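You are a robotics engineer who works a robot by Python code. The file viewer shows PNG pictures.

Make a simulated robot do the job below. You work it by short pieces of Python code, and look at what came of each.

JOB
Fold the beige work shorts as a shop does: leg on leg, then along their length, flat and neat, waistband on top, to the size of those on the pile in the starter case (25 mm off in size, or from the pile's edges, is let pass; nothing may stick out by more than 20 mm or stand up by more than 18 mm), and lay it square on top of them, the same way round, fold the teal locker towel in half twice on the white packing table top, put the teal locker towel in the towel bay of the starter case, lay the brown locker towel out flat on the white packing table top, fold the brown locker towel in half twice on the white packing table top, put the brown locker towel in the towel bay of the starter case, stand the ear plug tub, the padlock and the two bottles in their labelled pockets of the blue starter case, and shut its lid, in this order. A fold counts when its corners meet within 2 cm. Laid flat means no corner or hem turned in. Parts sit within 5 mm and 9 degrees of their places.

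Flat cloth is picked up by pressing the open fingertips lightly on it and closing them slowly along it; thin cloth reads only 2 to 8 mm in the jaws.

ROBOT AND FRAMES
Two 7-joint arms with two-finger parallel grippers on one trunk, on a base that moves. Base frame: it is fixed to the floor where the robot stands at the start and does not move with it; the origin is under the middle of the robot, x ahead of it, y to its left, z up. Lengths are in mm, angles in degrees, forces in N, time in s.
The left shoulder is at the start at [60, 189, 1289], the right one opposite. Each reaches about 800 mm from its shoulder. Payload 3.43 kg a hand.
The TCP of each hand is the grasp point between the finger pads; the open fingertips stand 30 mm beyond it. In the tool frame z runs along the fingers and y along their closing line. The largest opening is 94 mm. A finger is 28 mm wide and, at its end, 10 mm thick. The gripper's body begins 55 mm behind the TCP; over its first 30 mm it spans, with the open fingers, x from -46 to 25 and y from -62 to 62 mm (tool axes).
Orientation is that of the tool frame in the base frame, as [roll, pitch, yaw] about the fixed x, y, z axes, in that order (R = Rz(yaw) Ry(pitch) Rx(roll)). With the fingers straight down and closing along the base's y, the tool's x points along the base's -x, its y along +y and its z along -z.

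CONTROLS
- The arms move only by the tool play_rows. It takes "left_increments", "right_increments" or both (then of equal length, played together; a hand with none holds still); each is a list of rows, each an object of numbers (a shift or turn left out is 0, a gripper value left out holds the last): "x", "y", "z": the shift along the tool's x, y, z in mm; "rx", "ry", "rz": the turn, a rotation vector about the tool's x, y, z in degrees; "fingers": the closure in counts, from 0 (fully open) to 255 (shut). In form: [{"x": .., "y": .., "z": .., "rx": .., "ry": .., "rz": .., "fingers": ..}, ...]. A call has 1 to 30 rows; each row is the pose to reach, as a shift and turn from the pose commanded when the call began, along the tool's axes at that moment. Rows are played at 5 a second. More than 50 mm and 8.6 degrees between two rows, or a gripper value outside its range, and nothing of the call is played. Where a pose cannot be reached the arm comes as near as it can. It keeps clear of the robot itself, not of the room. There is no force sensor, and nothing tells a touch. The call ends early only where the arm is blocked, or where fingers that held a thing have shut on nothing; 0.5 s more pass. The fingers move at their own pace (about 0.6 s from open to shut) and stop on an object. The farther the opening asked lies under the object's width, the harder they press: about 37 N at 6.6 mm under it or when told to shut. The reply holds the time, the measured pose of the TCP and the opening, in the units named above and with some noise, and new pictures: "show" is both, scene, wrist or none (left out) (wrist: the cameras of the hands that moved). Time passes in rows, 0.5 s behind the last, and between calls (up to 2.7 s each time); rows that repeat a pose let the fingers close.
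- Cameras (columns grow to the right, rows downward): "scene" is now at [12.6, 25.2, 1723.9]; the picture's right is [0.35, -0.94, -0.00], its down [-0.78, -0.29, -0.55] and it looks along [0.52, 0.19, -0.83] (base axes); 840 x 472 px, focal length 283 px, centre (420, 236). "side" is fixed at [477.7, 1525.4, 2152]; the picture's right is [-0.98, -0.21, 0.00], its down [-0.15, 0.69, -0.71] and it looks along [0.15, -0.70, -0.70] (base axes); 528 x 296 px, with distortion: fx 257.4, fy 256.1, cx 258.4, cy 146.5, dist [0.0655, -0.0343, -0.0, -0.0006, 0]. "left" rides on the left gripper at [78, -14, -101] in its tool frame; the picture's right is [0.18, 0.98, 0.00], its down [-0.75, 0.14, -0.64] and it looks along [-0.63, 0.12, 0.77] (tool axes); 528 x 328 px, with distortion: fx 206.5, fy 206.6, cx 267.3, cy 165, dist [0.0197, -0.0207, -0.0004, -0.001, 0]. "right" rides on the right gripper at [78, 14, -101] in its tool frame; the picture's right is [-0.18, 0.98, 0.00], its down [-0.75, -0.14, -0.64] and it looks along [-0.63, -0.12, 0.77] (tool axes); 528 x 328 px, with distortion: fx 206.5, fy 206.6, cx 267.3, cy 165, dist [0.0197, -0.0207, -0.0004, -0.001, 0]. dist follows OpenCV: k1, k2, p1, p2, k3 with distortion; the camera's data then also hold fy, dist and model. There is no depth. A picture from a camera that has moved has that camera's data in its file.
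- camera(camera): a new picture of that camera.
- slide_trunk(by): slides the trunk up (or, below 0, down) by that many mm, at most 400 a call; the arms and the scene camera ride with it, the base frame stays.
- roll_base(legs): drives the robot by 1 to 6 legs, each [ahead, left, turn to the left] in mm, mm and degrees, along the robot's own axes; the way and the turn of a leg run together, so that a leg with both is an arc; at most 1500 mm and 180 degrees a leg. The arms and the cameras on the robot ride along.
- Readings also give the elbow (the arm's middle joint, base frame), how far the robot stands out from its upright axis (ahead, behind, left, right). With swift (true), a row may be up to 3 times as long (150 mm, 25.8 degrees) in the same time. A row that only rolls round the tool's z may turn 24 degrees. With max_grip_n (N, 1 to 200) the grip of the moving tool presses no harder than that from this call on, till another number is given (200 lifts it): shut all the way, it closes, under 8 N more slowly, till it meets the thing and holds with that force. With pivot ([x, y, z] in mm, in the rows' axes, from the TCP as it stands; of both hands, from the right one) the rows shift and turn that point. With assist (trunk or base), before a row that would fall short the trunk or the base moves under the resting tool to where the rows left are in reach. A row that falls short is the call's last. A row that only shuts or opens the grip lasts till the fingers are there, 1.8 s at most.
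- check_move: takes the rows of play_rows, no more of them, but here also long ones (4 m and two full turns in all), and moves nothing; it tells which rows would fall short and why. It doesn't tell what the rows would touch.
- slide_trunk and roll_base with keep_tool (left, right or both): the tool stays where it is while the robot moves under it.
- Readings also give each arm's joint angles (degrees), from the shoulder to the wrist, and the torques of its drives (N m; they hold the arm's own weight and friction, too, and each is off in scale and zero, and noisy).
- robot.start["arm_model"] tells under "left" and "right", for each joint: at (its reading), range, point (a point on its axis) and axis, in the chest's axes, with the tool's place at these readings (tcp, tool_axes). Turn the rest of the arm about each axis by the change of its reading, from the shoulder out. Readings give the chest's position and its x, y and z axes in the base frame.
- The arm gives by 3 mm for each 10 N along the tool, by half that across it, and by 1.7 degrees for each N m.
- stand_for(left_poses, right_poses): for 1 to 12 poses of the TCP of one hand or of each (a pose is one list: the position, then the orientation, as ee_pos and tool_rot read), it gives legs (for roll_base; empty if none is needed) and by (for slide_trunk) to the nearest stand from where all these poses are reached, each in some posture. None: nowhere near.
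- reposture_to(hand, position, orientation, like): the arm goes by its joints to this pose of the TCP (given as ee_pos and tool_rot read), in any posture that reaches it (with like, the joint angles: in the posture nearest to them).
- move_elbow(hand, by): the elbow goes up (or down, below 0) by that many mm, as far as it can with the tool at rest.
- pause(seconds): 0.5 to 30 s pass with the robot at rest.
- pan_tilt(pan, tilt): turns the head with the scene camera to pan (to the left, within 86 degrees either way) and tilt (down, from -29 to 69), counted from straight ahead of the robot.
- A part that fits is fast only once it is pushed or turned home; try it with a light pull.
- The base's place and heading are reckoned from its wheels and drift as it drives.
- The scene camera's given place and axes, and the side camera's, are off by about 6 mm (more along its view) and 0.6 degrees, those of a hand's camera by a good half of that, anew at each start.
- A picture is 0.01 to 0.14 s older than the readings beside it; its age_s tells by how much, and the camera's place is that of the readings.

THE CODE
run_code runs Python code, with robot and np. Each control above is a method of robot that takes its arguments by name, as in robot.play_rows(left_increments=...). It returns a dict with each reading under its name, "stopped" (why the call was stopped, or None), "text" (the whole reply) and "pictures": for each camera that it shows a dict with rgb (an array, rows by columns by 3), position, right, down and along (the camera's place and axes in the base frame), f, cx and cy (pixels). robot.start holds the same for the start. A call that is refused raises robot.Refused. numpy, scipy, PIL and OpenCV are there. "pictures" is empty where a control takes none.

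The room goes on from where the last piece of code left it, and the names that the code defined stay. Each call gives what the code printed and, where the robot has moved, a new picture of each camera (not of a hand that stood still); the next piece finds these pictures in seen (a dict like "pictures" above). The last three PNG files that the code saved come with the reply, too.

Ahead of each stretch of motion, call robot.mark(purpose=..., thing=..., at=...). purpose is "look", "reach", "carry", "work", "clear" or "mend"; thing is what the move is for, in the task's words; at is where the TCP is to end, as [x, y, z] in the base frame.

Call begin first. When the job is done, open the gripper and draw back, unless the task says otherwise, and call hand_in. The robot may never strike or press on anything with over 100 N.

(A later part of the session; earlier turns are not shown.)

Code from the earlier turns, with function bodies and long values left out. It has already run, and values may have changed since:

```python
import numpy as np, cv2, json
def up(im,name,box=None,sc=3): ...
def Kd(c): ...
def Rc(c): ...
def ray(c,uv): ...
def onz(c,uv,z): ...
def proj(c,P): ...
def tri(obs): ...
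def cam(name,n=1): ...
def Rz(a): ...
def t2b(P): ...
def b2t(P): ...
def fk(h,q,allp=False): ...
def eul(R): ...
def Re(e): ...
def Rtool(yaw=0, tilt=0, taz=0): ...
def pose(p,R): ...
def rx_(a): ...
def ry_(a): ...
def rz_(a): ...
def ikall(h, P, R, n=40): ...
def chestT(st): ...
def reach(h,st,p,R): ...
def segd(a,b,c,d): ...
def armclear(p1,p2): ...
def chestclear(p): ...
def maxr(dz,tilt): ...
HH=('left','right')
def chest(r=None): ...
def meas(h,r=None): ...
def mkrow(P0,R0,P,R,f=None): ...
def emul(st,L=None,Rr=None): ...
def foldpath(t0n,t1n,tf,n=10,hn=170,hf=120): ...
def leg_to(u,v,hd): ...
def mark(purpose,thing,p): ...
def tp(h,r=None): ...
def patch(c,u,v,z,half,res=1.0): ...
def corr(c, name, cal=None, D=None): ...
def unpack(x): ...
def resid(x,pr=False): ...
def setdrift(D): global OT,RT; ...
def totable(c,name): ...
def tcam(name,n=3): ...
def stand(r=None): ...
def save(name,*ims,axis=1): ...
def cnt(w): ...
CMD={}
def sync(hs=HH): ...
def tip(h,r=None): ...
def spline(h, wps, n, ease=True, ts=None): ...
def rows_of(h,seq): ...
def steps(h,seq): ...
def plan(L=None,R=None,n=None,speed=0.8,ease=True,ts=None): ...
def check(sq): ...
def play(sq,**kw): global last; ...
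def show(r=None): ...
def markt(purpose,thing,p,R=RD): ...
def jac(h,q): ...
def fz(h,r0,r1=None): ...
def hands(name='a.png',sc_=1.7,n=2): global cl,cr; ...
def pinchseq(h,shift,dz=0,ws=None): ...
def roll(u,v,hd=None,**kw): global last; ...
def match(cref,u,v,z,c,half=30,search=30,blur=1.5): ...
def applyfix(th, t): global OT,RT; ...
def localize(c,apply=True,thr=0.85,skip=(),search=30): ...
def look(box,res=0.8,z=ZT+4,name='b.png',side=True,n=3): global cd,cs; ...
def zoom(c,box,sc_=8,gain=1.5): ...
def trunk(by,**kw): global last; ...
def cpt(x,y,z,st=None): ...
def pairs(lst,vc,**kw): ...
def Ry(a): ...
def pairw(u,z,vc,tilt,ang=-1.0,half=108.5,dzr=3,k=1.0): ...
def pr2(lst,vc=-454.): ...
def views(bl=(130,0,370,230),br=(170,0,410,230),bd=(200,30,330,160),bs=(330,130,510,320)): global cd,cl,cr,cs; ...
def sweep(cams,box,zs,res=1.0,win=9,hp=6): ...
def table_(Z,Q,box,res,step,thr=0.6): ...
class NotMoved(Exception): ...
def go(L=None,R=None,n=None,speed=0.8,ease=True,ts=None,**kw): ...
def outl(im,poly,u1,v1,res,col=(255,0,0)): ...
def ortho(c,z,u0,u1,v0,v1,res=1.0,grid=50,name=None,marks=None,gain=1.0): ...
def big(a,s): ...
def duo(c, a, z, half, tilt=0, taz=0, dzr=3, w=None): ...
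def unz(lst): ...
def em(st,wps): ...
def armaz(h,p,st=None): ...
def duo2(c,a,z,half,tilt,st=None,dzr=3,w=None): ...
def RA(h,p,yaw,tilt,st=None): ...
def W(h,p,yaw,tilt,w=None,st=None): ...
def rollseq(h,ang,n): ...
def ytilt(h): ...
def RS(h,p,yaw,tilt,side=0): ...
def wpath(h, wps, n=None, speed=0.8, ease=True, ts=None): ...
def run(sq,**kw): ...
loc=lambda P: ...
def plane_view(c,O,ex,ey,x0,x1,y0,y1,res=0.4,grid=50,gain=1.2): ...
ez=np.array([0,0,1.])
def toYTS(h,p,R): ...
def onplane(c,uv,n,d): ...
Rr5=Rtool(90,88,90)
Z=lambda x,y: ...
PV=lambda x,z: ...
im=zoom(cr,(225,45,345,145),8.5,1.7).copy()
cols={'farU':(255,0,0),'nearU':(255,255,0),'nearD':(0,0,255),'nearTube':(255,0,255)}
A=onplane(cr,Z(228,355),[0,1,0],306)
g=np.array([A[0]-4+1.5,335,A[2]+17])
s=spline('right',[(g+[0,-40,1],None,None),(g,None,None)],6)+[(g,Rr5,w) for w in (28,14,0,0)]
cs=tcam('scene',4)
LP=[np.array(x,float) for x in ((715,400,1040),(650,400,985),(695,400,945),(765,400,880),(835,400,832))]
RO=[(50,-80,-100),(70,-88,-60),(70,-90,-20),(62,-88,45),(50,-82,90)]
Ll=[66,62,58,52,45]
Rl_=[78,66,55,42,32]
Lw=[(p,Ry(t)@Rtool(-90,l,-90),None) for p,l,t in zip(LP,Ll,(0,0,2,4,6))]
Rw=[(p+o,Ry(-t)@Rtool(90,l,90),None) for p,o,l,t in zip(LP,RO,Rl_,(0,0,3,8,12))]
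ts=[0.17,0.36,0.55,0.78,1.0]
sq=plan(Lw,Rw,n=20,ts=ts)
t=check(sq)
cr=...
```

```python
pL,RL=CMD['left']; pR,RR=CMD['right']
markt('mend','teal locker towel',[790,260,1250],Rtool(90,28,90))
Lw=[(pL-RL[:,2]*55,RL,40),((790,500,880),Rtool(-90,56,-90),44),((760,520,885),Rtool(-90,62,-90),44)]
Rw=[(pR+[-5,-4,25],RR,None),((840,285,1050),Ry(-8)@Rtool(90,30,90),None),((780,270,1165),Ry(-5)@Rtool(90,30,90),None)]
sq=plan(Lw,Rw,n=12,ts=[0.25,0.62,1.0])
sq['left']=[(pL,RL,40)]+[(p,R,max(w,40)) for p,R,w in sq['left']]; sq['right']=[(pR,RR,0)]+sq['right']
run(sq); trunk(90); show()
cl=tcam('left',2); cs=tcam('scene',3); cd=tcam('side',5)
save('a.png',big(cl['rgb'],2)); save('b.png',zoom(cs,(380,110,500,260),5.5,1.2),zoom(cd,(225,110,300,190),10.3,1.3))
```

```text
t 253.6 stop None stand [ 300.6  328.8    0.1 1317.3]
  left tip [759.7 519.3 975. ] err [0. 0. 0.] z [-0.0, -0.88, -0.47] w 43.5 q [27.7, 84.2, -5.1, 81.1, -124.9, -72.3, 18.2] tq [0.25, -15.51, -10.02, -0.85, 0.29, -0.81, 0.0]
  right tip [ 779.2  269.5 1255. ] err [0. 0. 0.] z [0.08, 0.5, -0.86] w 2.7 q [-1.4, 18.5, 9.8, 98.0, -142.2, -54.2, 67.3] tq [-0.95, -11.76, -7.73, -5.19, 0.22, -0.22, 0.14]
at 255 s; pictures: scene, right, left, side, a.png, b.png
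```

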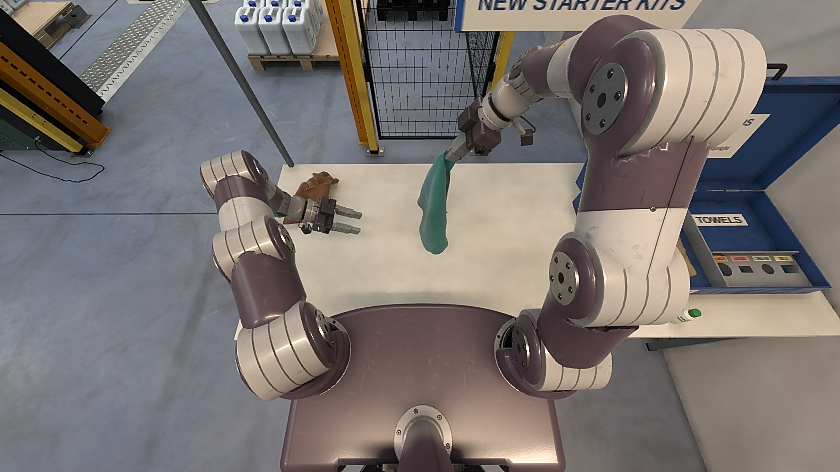

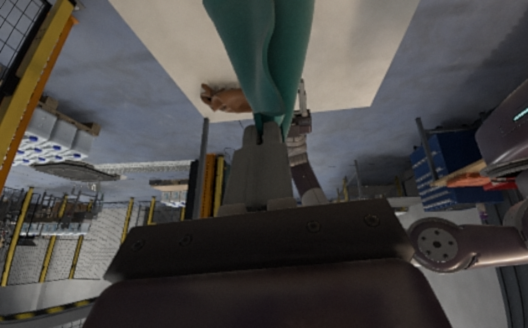

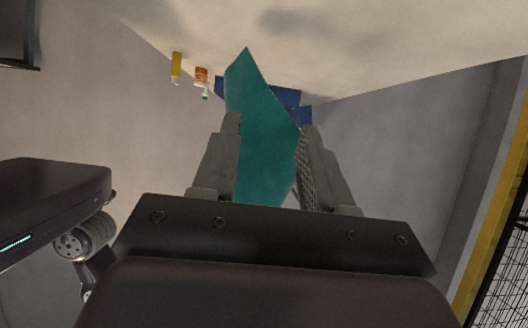

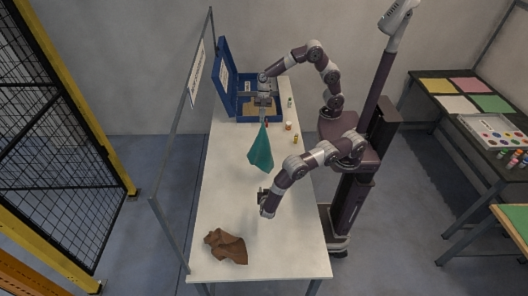

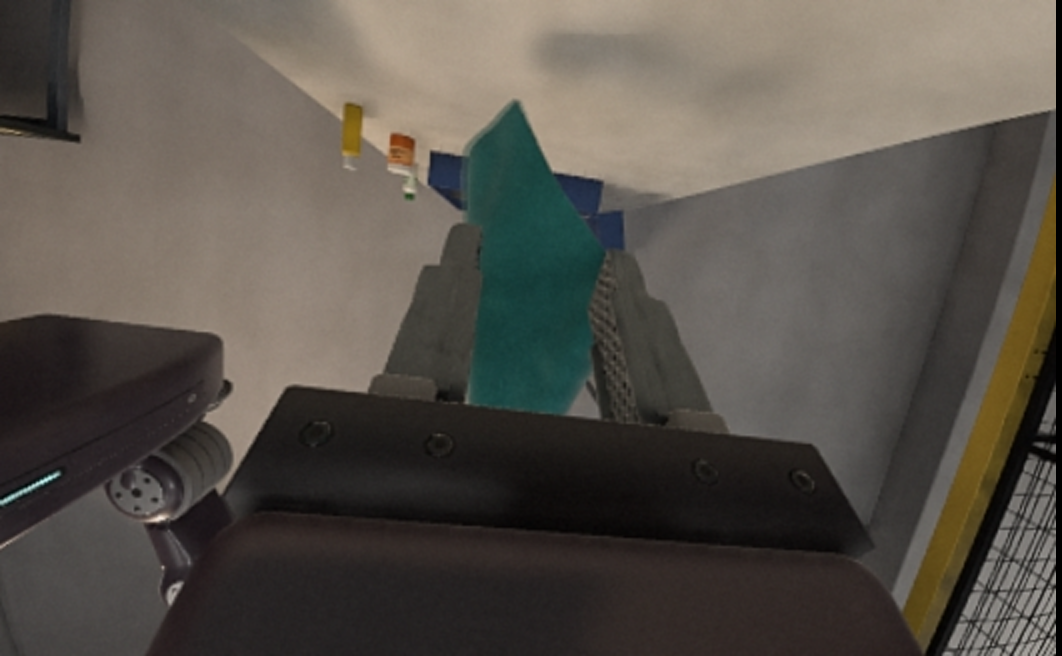

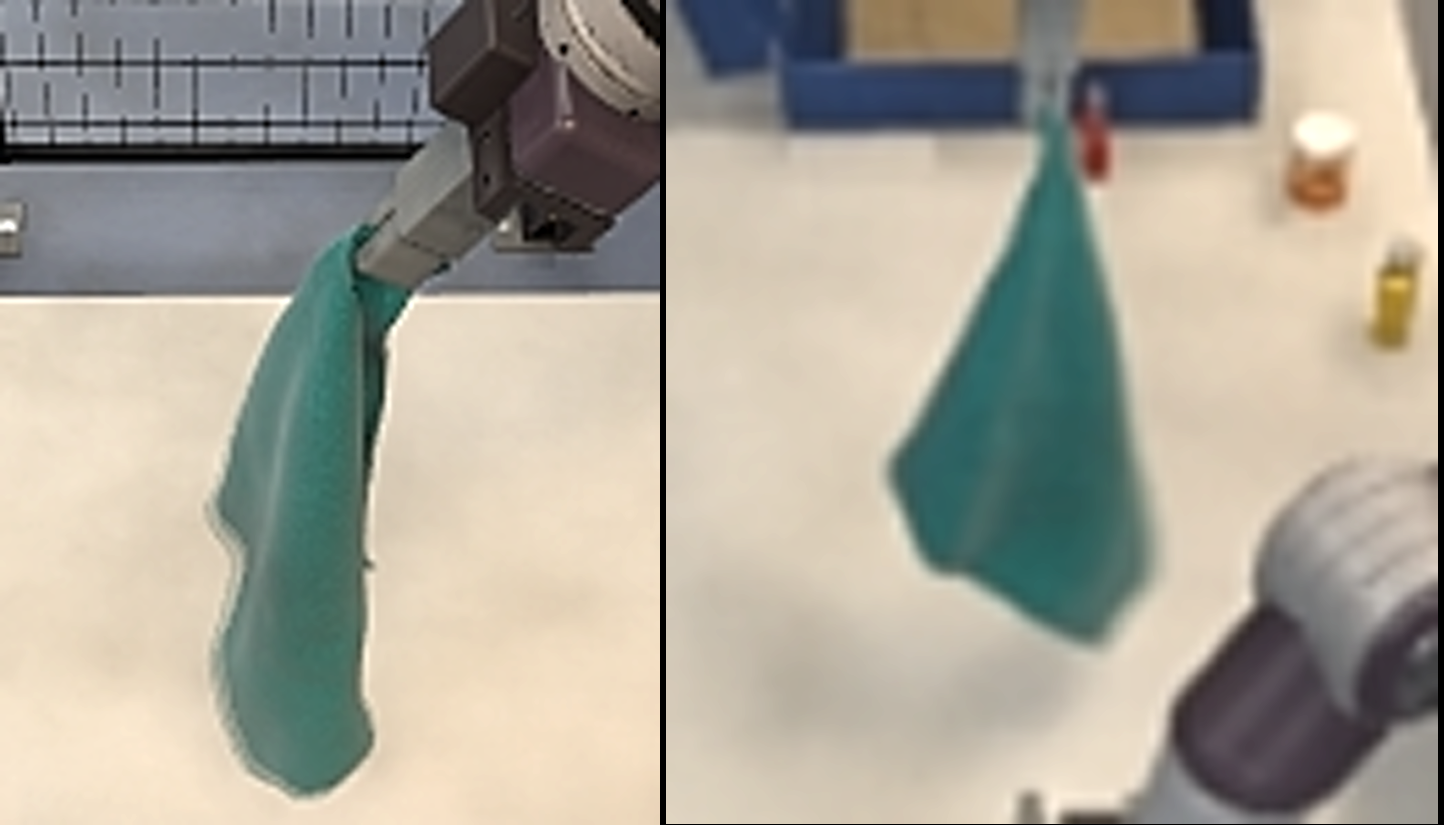

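```python
cl=tcam('left',4); cs=tcam('scene',5); cd=tcam('side',8); cr=tcam('right',3)
save('a.png',zoom(cl,(200,35,330,215),4.8,1.7),zoom(cr,(190,0,330,160),5.4,1.7))
save('b.png',zoom(cs,(405,145,465,260),7.5,1.25),zoom(cd,(240,115,285,180),13.2,1.5),plane_view(cd,np.array([0,300.,0]),np.array([-1.,0,0]),ez,-920,-640,800,1280,res=0.56))
print(tri([(cl,(257,50)),(cd,(267,173))]))
```

```text
(array([741.3, 323.7, 866. ]), [array([-2.3, -0.2]), array([-0.5,  0. ])])
at 260 s; pictures: a.png, b.png
```

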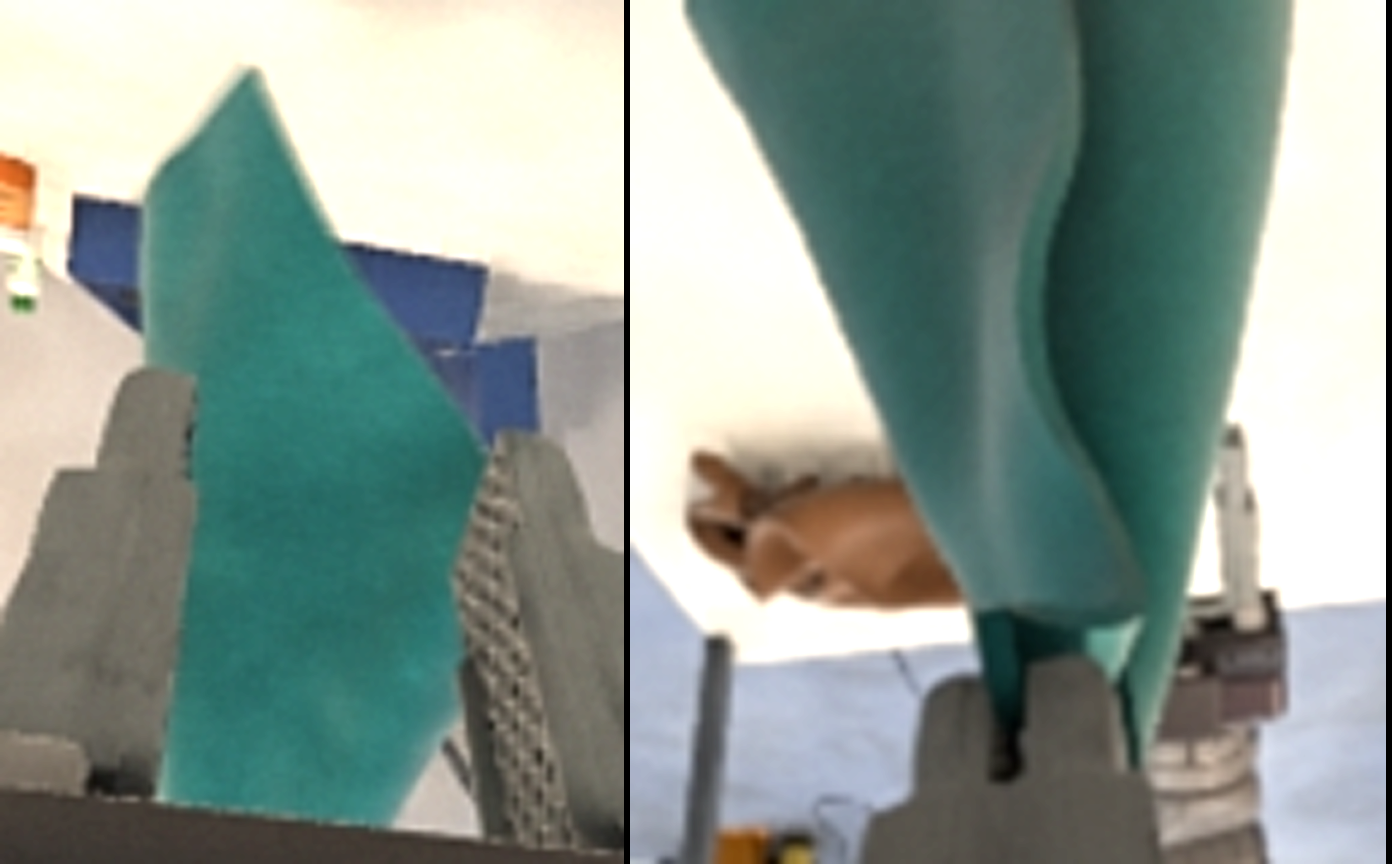

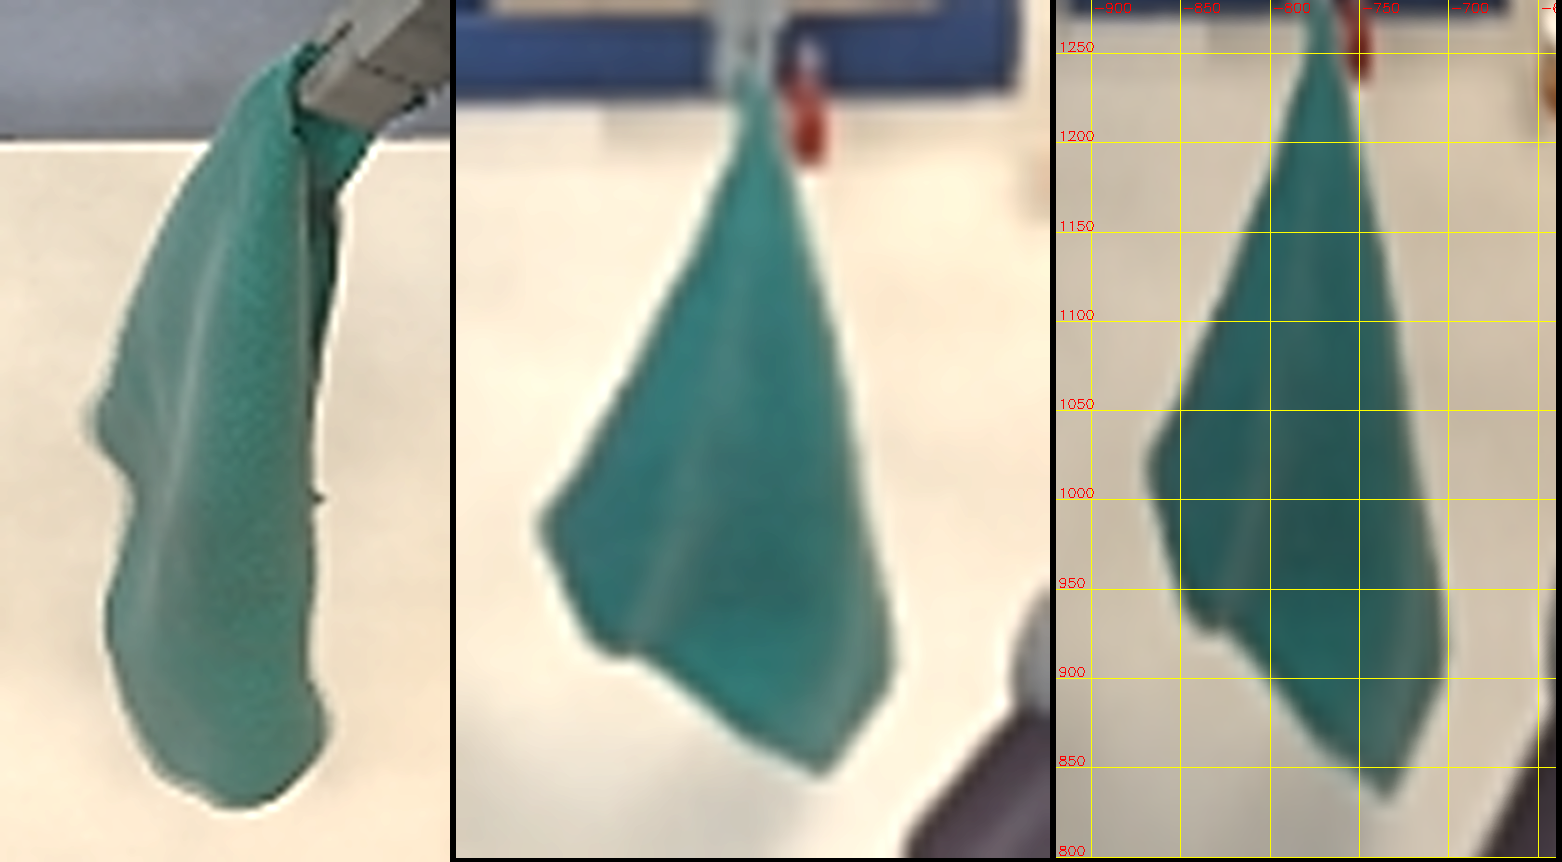

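```python
pR,RR=CMD['right']
Rw=[(pR+[15,5,0],Rz(-45)@RR,None),(pR+[30,10,0],Rz(-90)@Rtool(90,38,90),None)]
markt('mend','teal locker towel',Rw[-1][0],Rw[-1][1])
go(None,Rw,n=14); show()
```

```text
Traceback (most recent call last):
  File "code115", line 4, in <module>
    go(None,Rw,n=14); show()
    ~~^^^^^^^^^^^^^^
  File "code49", line 5, in go
    if 'every row is in reach' not in t: raise NotMoved(t)
                                         ^^^^^^^^^^^^^^^^^
NotMoved: right hand would fall short: row 10, 11, 12, 13, 14 (row 10: joint 5 at its end (1 is at the shoulder); short by 2.0 mm and 5.0 degrees; another posture of the arm reaches the last pose; with assist the robot looks for a place from which the rows are in reach)
at 260 s; pictures: scene, side
```

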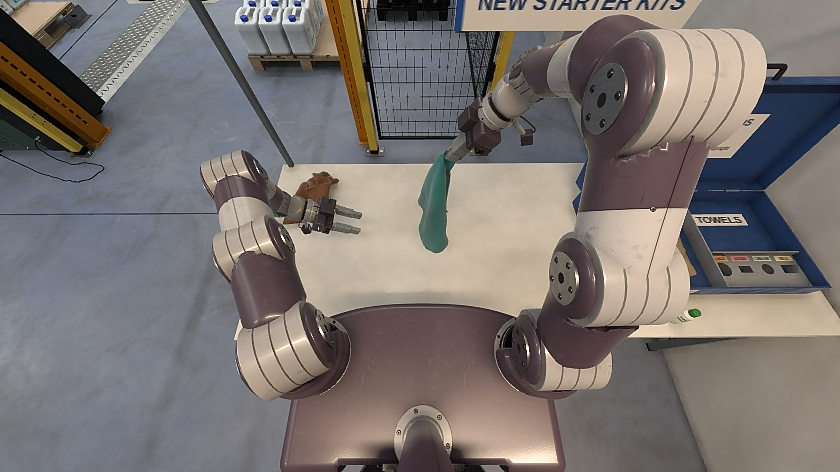

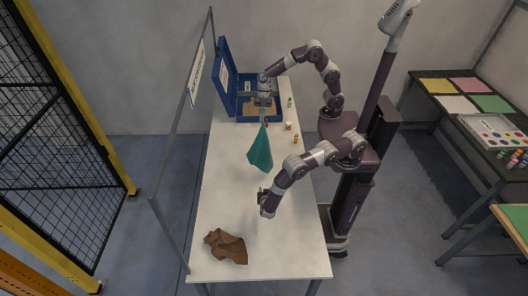

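```python
cs=tcam('scene',3); cl=tcam('left',2); cd=tcam('side',4); cr=tcam('right',2)
save('a.png',zoom(cl,(200,35,330,215),4.8,1.7),zoom(cr,(190,0,330,160),5.4,1.7))
save('b.png',zoom(cs,(395,135,485,250),7.5,1.25),zoom(cd,(235,115,285,180),13.2,1.5))
```

```text
at 260 s; pictures: a.png, b.png
```

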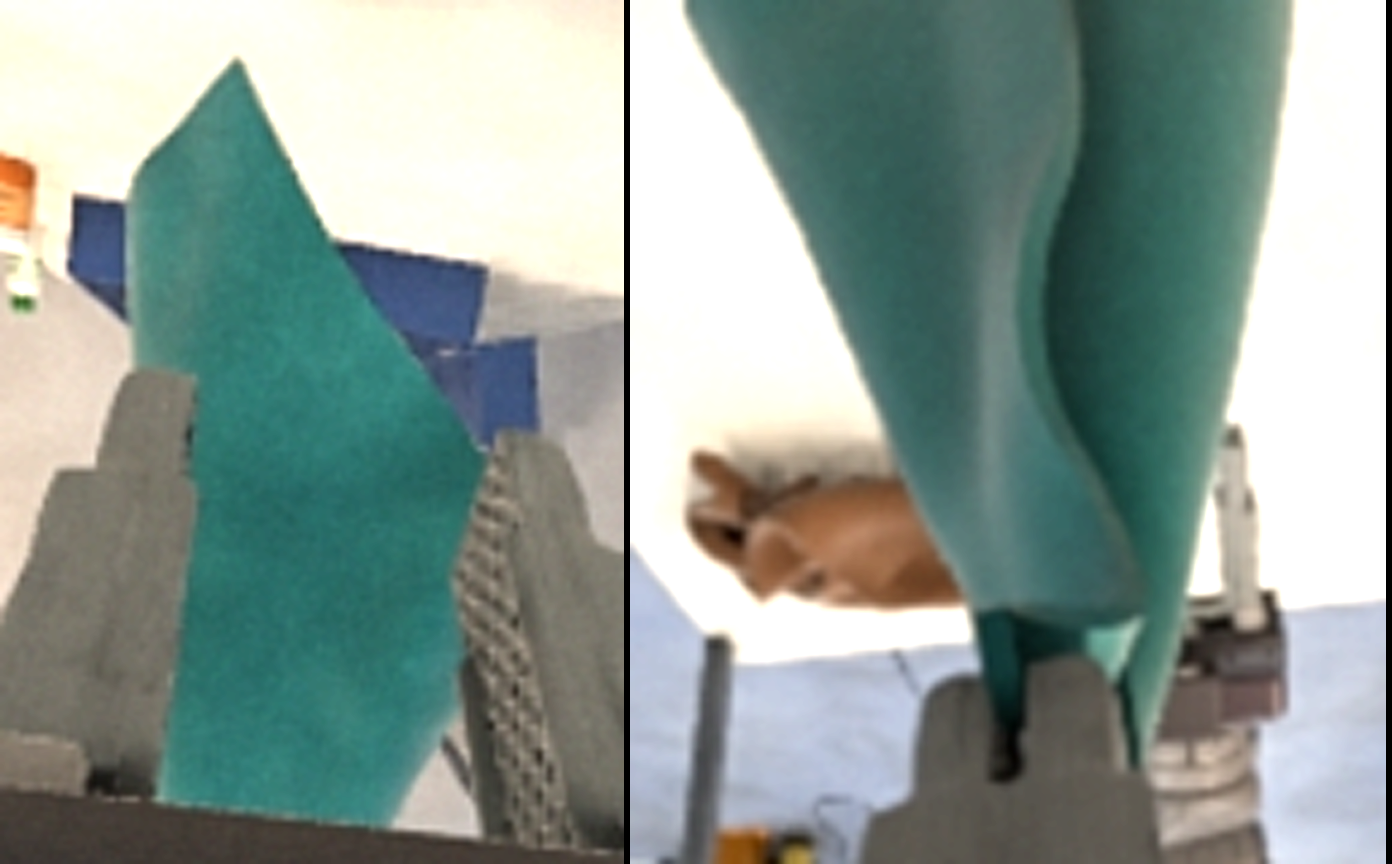

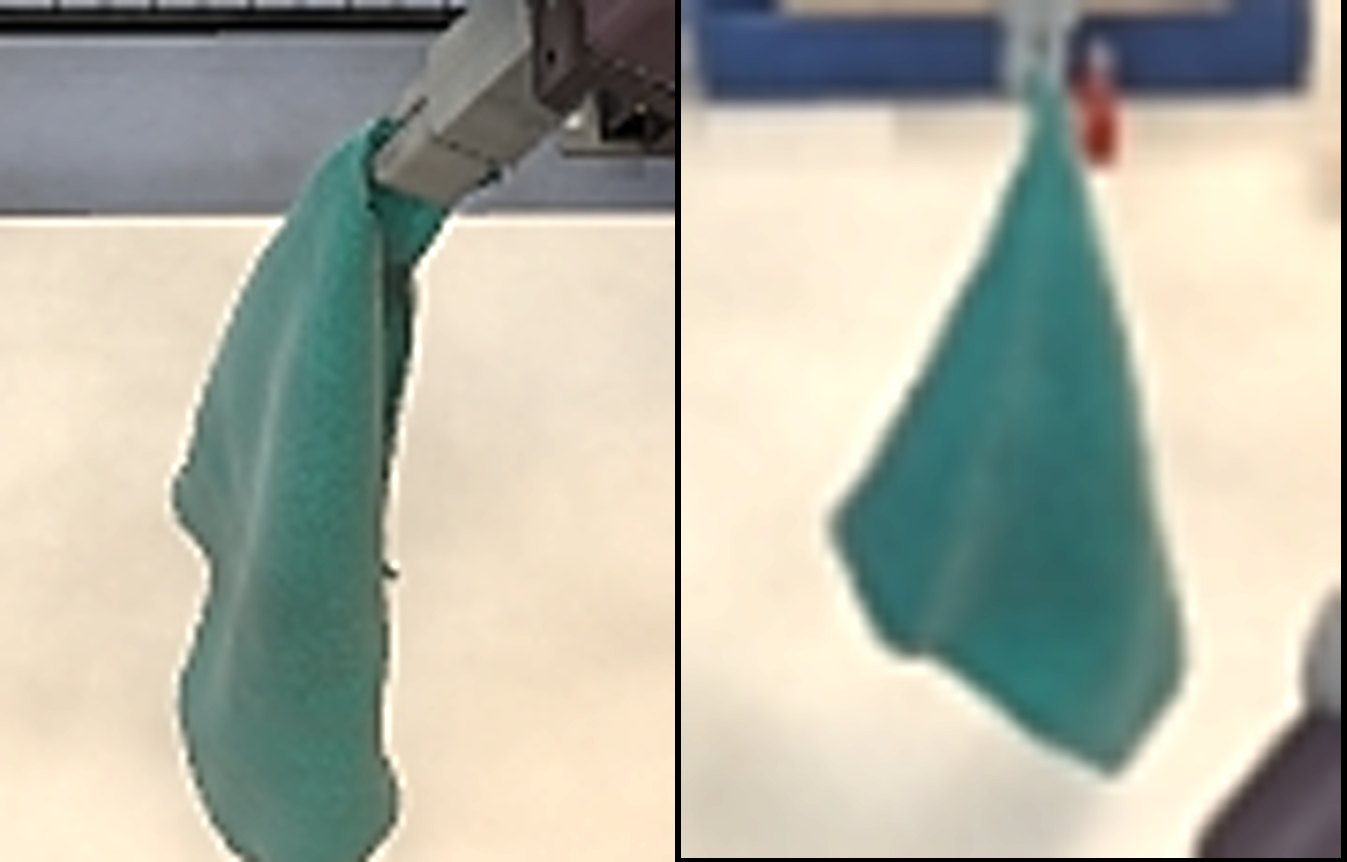

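```python
print(onz(cs,(447.9,211.3),905),onz(cs,(447.9,211.3),1000))
markt('mend','teal locker towel',CMD['right'][0],CMD['right'][1])
run({'right':rollseq('right',-90,9)}); show()
```

```text
[848.  235.8 905. ] [ 787.6  247.  1000. ]
t 261.9 stop None stand [ 300.6  328.8    0.1 1317.3]
  left tip [758.8 519.7 975.2] err [-0.9  0.4  0.2] z [-0.0, -0.88, -0.47] w 43.5 q [27.8, 84.1, -5.1, 81.2, -125.0, -72.3, 18.1] tq [-0.48, -14.75, -10.28, -1.56, 0.39, -0.86, 0.08]
  right tip [ 778.1  268.9 1255.2] err [-1.1 -0.5  0.2] z [0.08, 0.5, -0.86] w 2.7 q [-1.5, 15.6, 15.3, 94.8, -142.6, -54.6, -22.4] tq [-0.72, -10.3, -7.42, -5.44, 0.25, -0.15, 0.0]
at 262 s; pictures: scene, right, side
```

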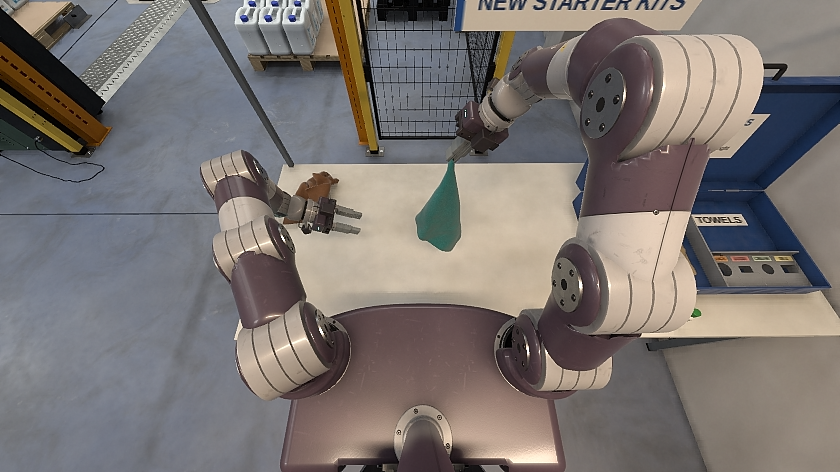

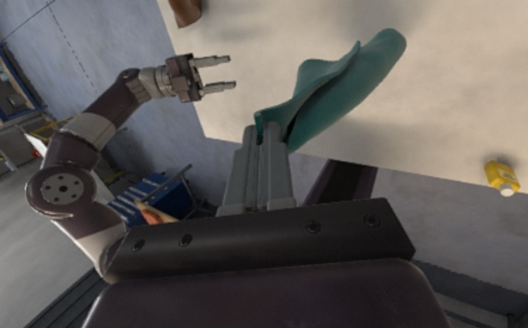

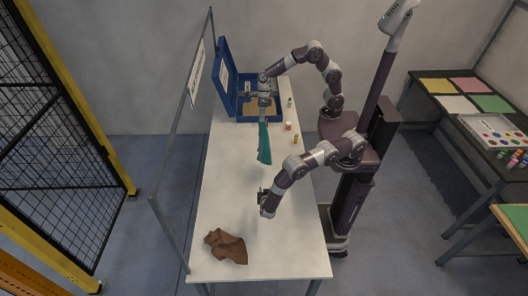

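```python
cl=tcam('left',2); cr=tcam('right',2); cs=tcam('scene',2); cd=tcam('side',4)
save('a.png',zoom(cl,(210,25,330,215),4.6,1.8),zoom(cr,(240,10,420,160),5.8,1.7))
save('b.png',zoom(cs,(395,145,485,260),7.5,1.25),zoom(cd,(235,115,285,180),13.2,1.5))
```

```text
at 264 s; pictures: a.png, b.png
```

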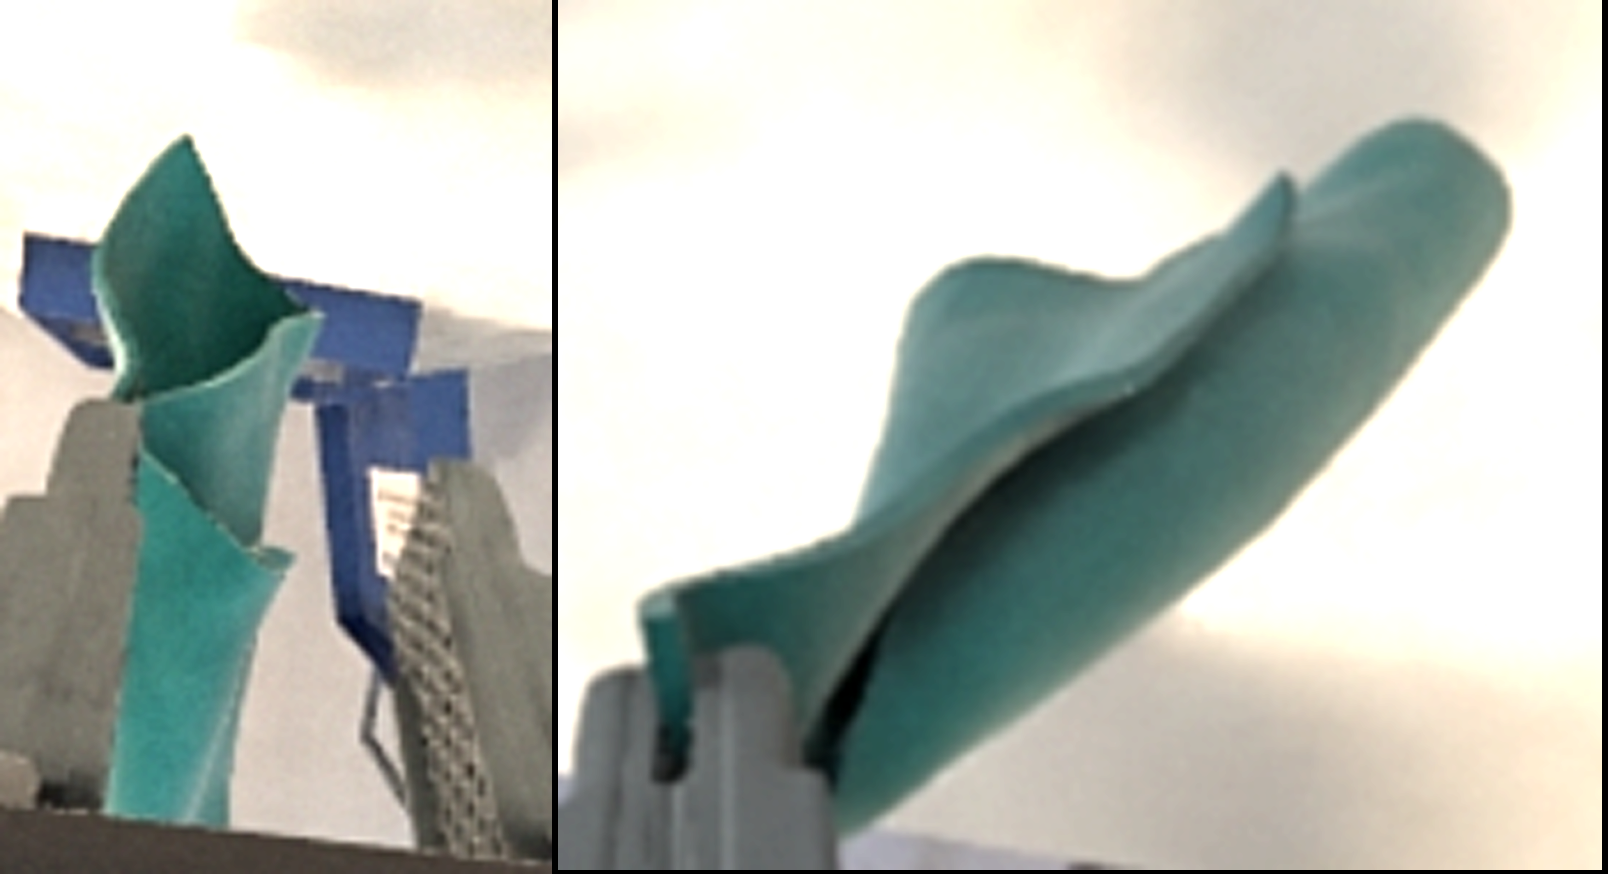

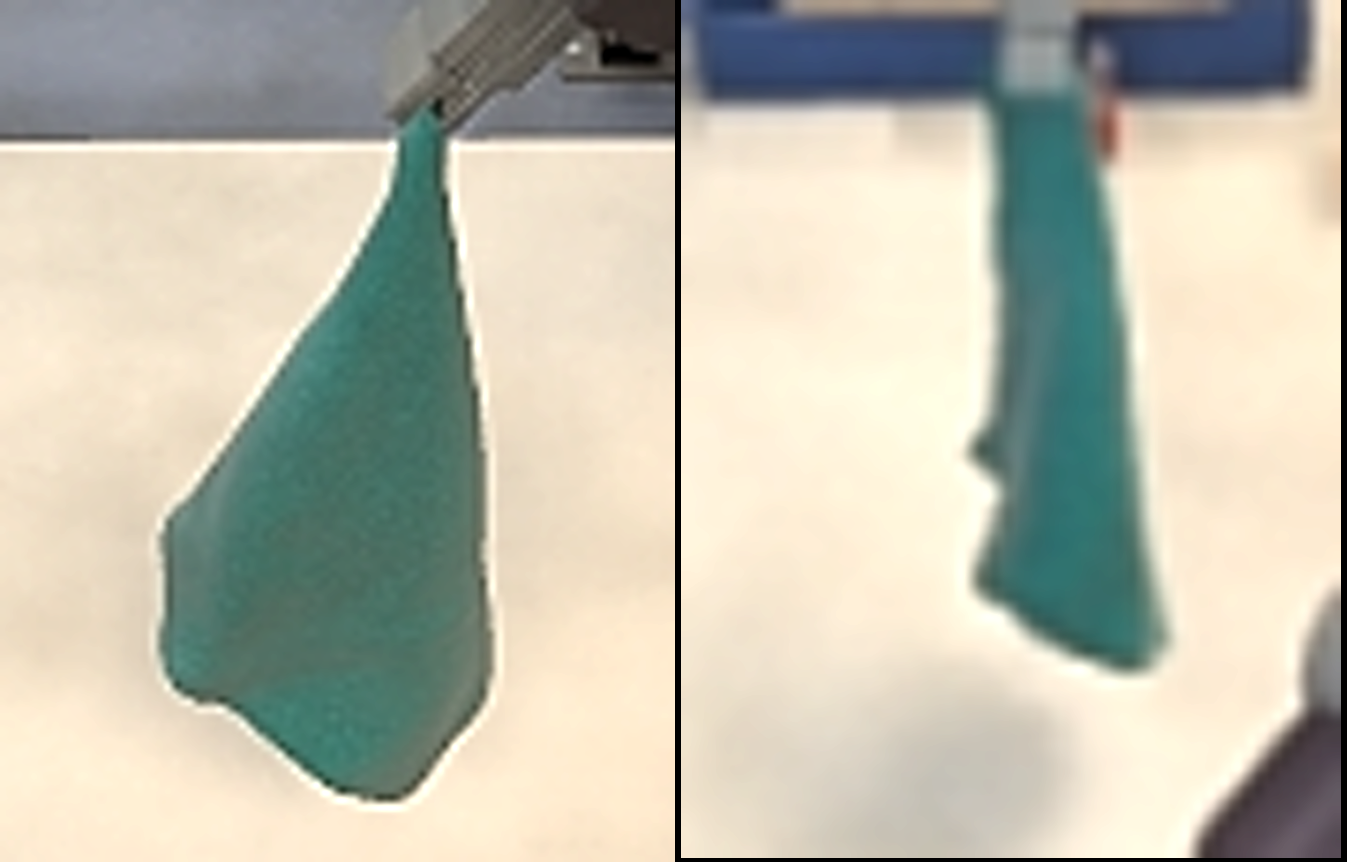

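```python
ZL=lambda x,y:(210+x/4.6,25+y/4.6); ZR=lambda x,y:(240+(x-558)/5.8,10+y/5.8); ZD=lambda x,y:(235+(x-681)/13.2,115+y/13.2)
C1,e=tri([(cl,ZL(290,555)),(cr,ZR(1285,177)),(cd,ZD(972,452))]); print('short corner',C1,e)
print('hem1',tri([(cl,ZL(250,550)),(cr,ZR(1200,245))]))
print('hem2',tri([(cl,ZL(205,512)),(cr,ZR(1130,280))]))
print('flute',tri([(cl,ZL(142,455)),(cr,ZR(940,275))]))
print('low',tri([(cl,ZL(187,137)),(cs,(395+385/7.5,145+797/7.5))]))
print('ext',tri([(cl,ZL(320,315)),(cr,ZR(1400,122))]), tri([(cl,ZL(320,315)),(cd,ZD(978,585))]))
print('edge',tri([(cl,ZL(258,640)),(cr,ZR(1130,390))]))
im1=zoom(cl,(210,25,330,215),4.6,1.8).copy(); im2=zoom(cr,(240,10,420,160),5.8,1.7).copy()
for v_ in range(200,400,25):
  for (q,col) in (((250,550),(255,0,0)),((205,512),(0,0,255)),((142,455),(255,0,255)),((140,400),(255,128,0))):
    P=onplane(cl,ZL(*q),[0,1,0],v_); x=proj(cr,P); x=(int((x[0]-240)*5.8),int((x[1]-10)*5.8)); cv2.circle(im2,x,3,col,-1); cv2.putText(im2,str(v_),x,0,0.4,col,1)
save('a.png',im2)
```

```text
short corner [ 801.4  249.8 1013.7] [array([-1. , -0.8]), array([-1.2, -0.7]), array([-0.2, -0.3])]
hem1 (array([ 785.5,  266.4, 1013.4]), [array([0.8, 0. ]), array([-0. ,  1.2])])
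hem2 (array([769.1, 287.6, 997.6]), [array([ 4.1, -0.1]), array([-0.3,  5.3])])
flute (array([755.9, 354.2, 974.8]), [array([13.8, -0.4]), array([-0.7, 12.5])])
low (array([728.4, 240.7, 848.4]), [array([-2.9, -2.4]), array([ 0.3, -1.9])])
ext (array([800.4, 235.1, 910.1]), [array([-0.7, -0. ]), array([ 0. , -0.9])]) (array([798.8, 244.7, 911.6]), [array([-0.8,  0. ]), array([-0.2,  0. ])])
edge (array([ 778.5,  271.5, 1054.5]), [array([-7.4,  0.7]), array([  0.6, -11.8])])
at 264 s; pictures: a.png
```

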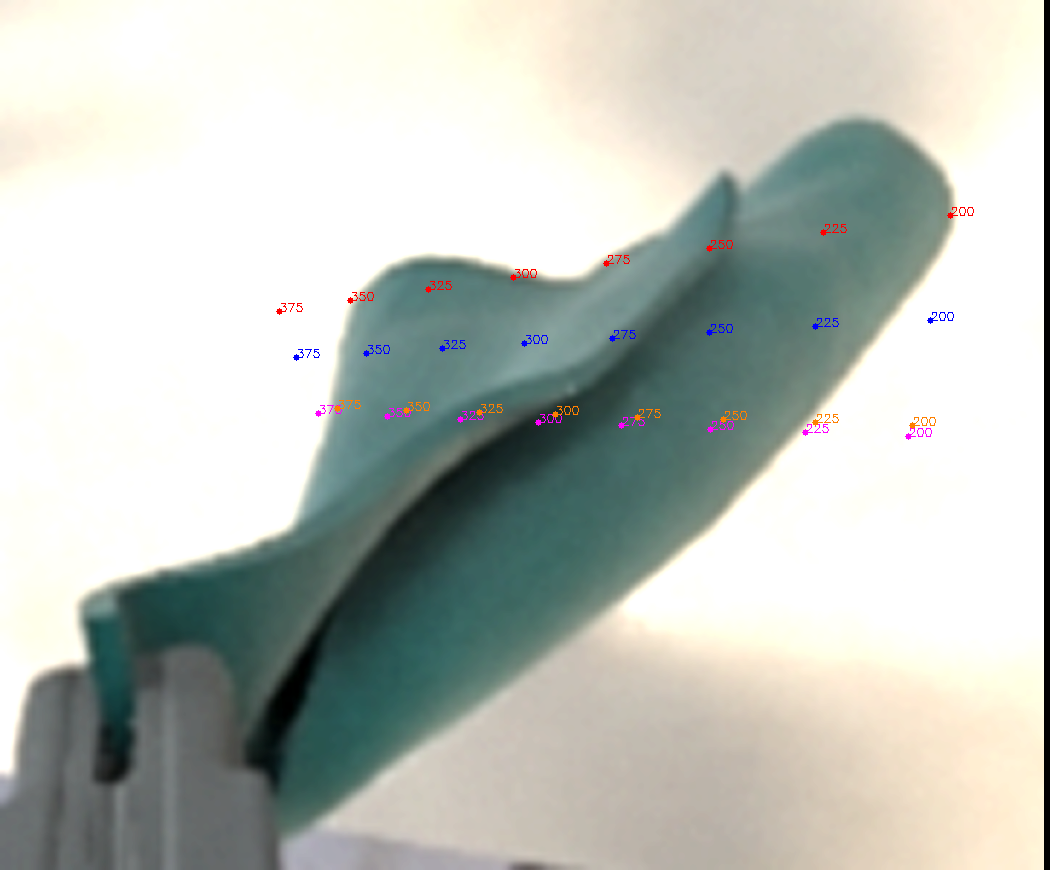

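```python
sr=rollseq('right',-125,12)
sl=spline('left',[((790,470,1030),Rtool(-90,70,-90),50)],12)
markt('mend','teal locker towel',sl[-1][0],sl[-1][1])
run({'right':sr,'left':sl}); show()
```

```text
t 266.8 stop None stand [ 300.6  328.8    0.1 1317.3]
  left tip [ 789.6  470.  1030.6] err [-0.4 -0.   0.6] z [0.0, -0.94, -0.35] w 49.3 q [22.0, 80.9, -5.5, 81.8, -117.5, -79.3, 21.6] tq [-0.07, -15.16, -10.45, -1.24, 0.45, -0.93, 0.03]
  right tip [ 779.2  268.4 1255.5] err [ 0.1 -1.   0.5] z [0.07, 0.5, -0.86] w 2.7 q [-1.4, 11.5, 24.0, 88.4, -143.5, -56.3, -145.9] tq [-1.54, -11.1, -7.43, -5.49, 0.35, -0.08, -0.04]
at 267 s; pictures: scene, right, left, side
```

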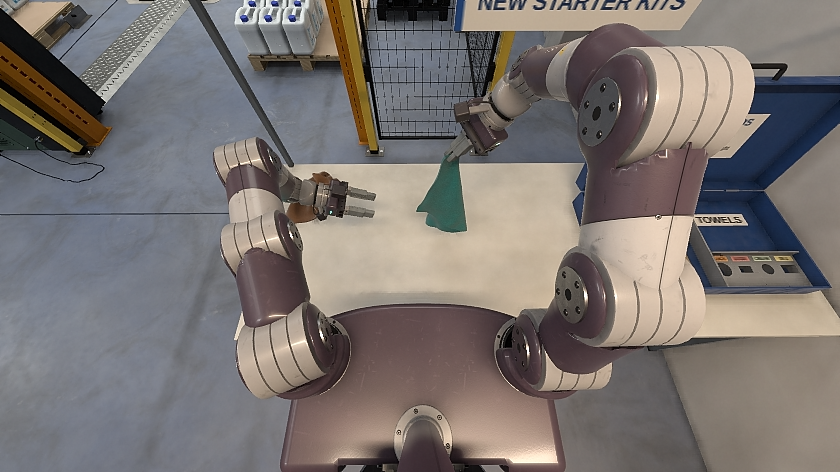

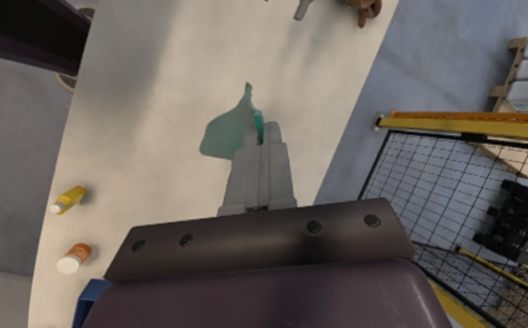

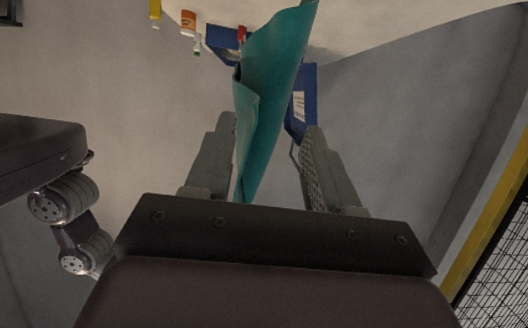

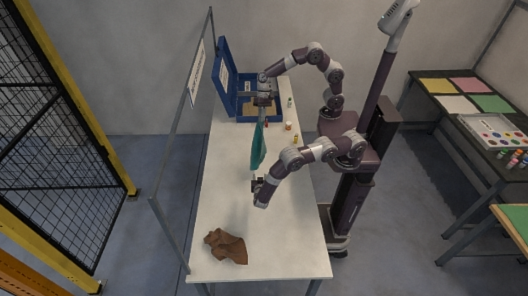

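```python
cl=tcam('left',2); cr=tcam('right',2); cs=tcam('scene',2)
save('a.png',zoom(cl,(210,20,330,170),5.6,1.8),zoom(cr,(190,70,290,170),6,1.7),zoom(cs,(405,145,475,240),7.5,1.25))
```

```text
at 271 s; pictures: a.png
```

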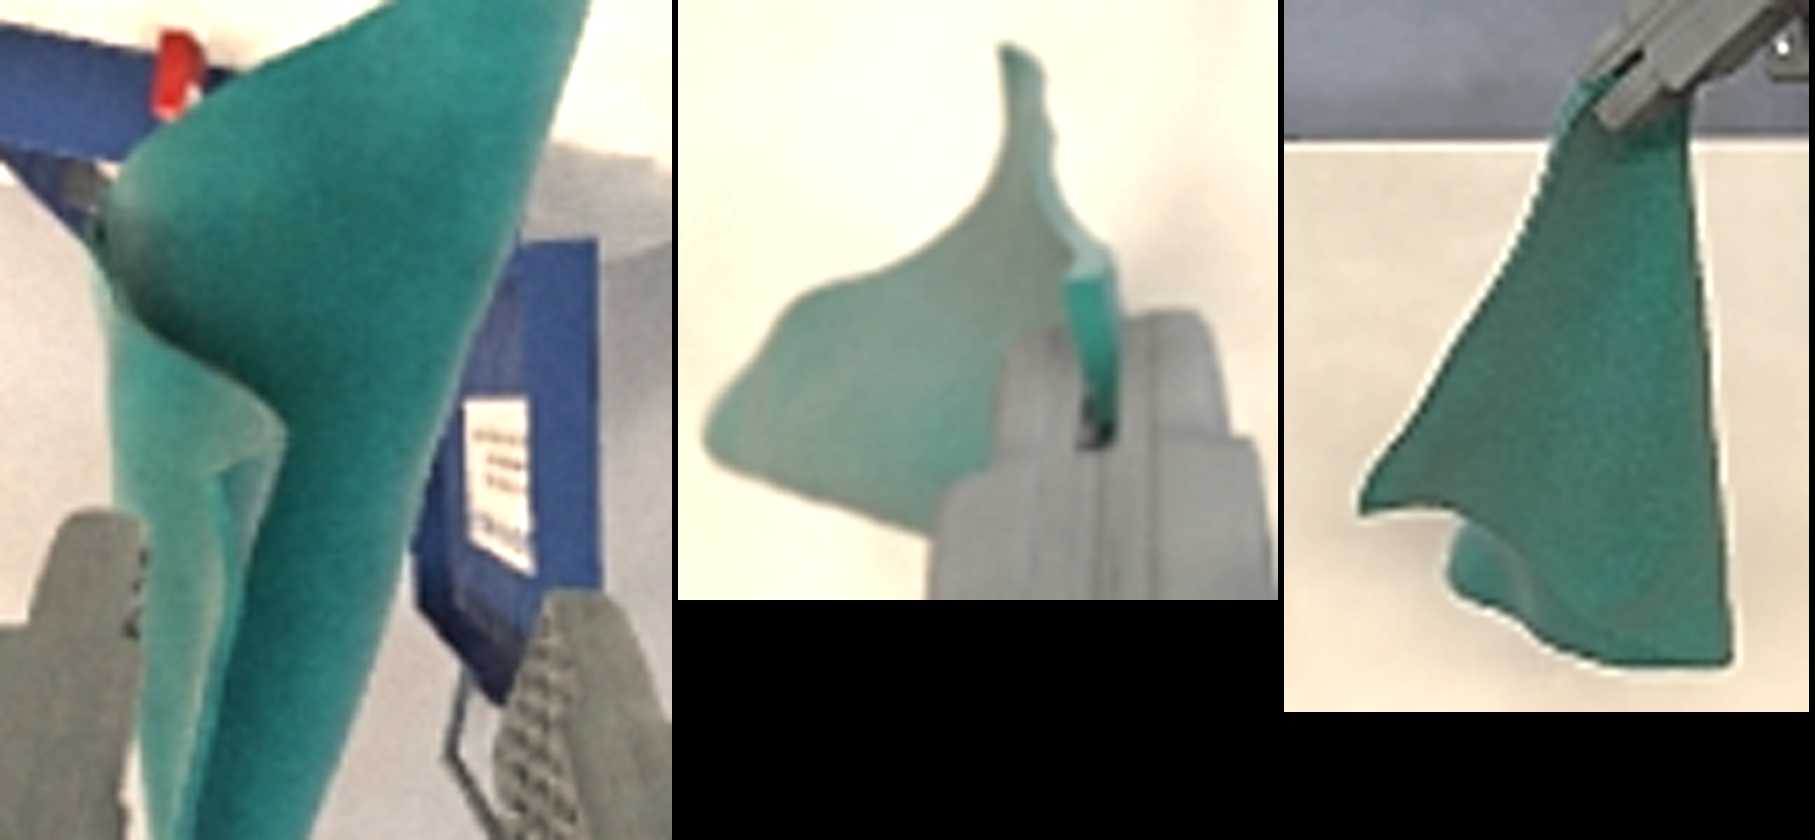

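```python
ZL=lambda x,y:(210+x/5.6,20+y/5.6); ZR=lambda x,y:(190+(x-678)/6,70+y/6); ZS=lambda x,y:(405+(x-1284)/7.5,145+y/7.5)
C1,e=tri([(cl,ZL(212,477)),(cr,ZR(1007,45)),(cs,ZS(1361,513))]); print(C1,e)
print(tri([(cl,ZL(212,477)),(cs,ZS(1361,513))]),tri([(cl,ZL(212,477)),(cr,ZR(1007,45))]))
print(tri([(cl,ZL(285,435)),(cs,ZS(1430,508))]),tri([(cl,ZL(225,640)),(cs,ZS(1440,385))]))
```

```text
[ 772.3  347.  1022. ] [array([-0.7, -2.2]), array([-1.8, -0.9]), array([-0. , -1.8])]
(array([ 770.3,  347.1, 1022.4]), [array([-2.4, -2.1]), array([-0.1, -1.3])]) (array([ 774.5,  346.3, 1024.7]), [array([0.7, 0.2]), array([-0.5, -0.2])])
(array([ 784. ,  319.7, 1010. ]), [array([-3.8, -3.5]), array([-0.1, -2.3])]) (array([ 787. ,  315.6, 1070.5]), [array([2.5, 2.5]), array([0.2, 1.8])])
at 271 s; pictures: none, as the robot has not moved
```

```python
Rl6=Rtool(-72,82,-72); g=np.array([784,316,1027.])
markt('mend','teal locker towel',g,Rl6)
s=spline('left',[(g-Rl6[:,2]*70,Rl6,50),(g,Rl6,46)],8)+[(g,Rl6,w) for w in (30,14,0,0)]
run({'left':s}); show()
cl=tcam('left',2); cs=tcam('scene',2)
save('a.png',zoom(cl,(210,20,340,200),4.6,1.8),zoom(cs,(385,145,475,240),8.5,1.25))
```

```text
t 278.6 stop None stand [ 300.6  328.8    0.1 1317.5]
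  left tip [ 784.   315.3 1027. ] err [ 0.  -0.7  0. ] z [0.31, -0.94, -0.14] w 7.1 q [2.9, 78.0, 6.2, 96.9, -74.5, -82.3, -1.1] tq [-0.68, -13.89, -9.03, -0.11, 0.0, -1.06, 0.03]
  right tip [ 778.5  268.4 1254.8] err [-0.7 -1.  -0.2] z [0.07, 0.5, -0.86] w 2.7 q [-1.5, 11.5, 24.1, 88.5, -143.4, -56.2, -145.8] tq [-0.39, -10.91, -8.14, -5.11, 0.28, -0.13, -0.04]
at 279 s; pictures: scene, left, side, a.png
```

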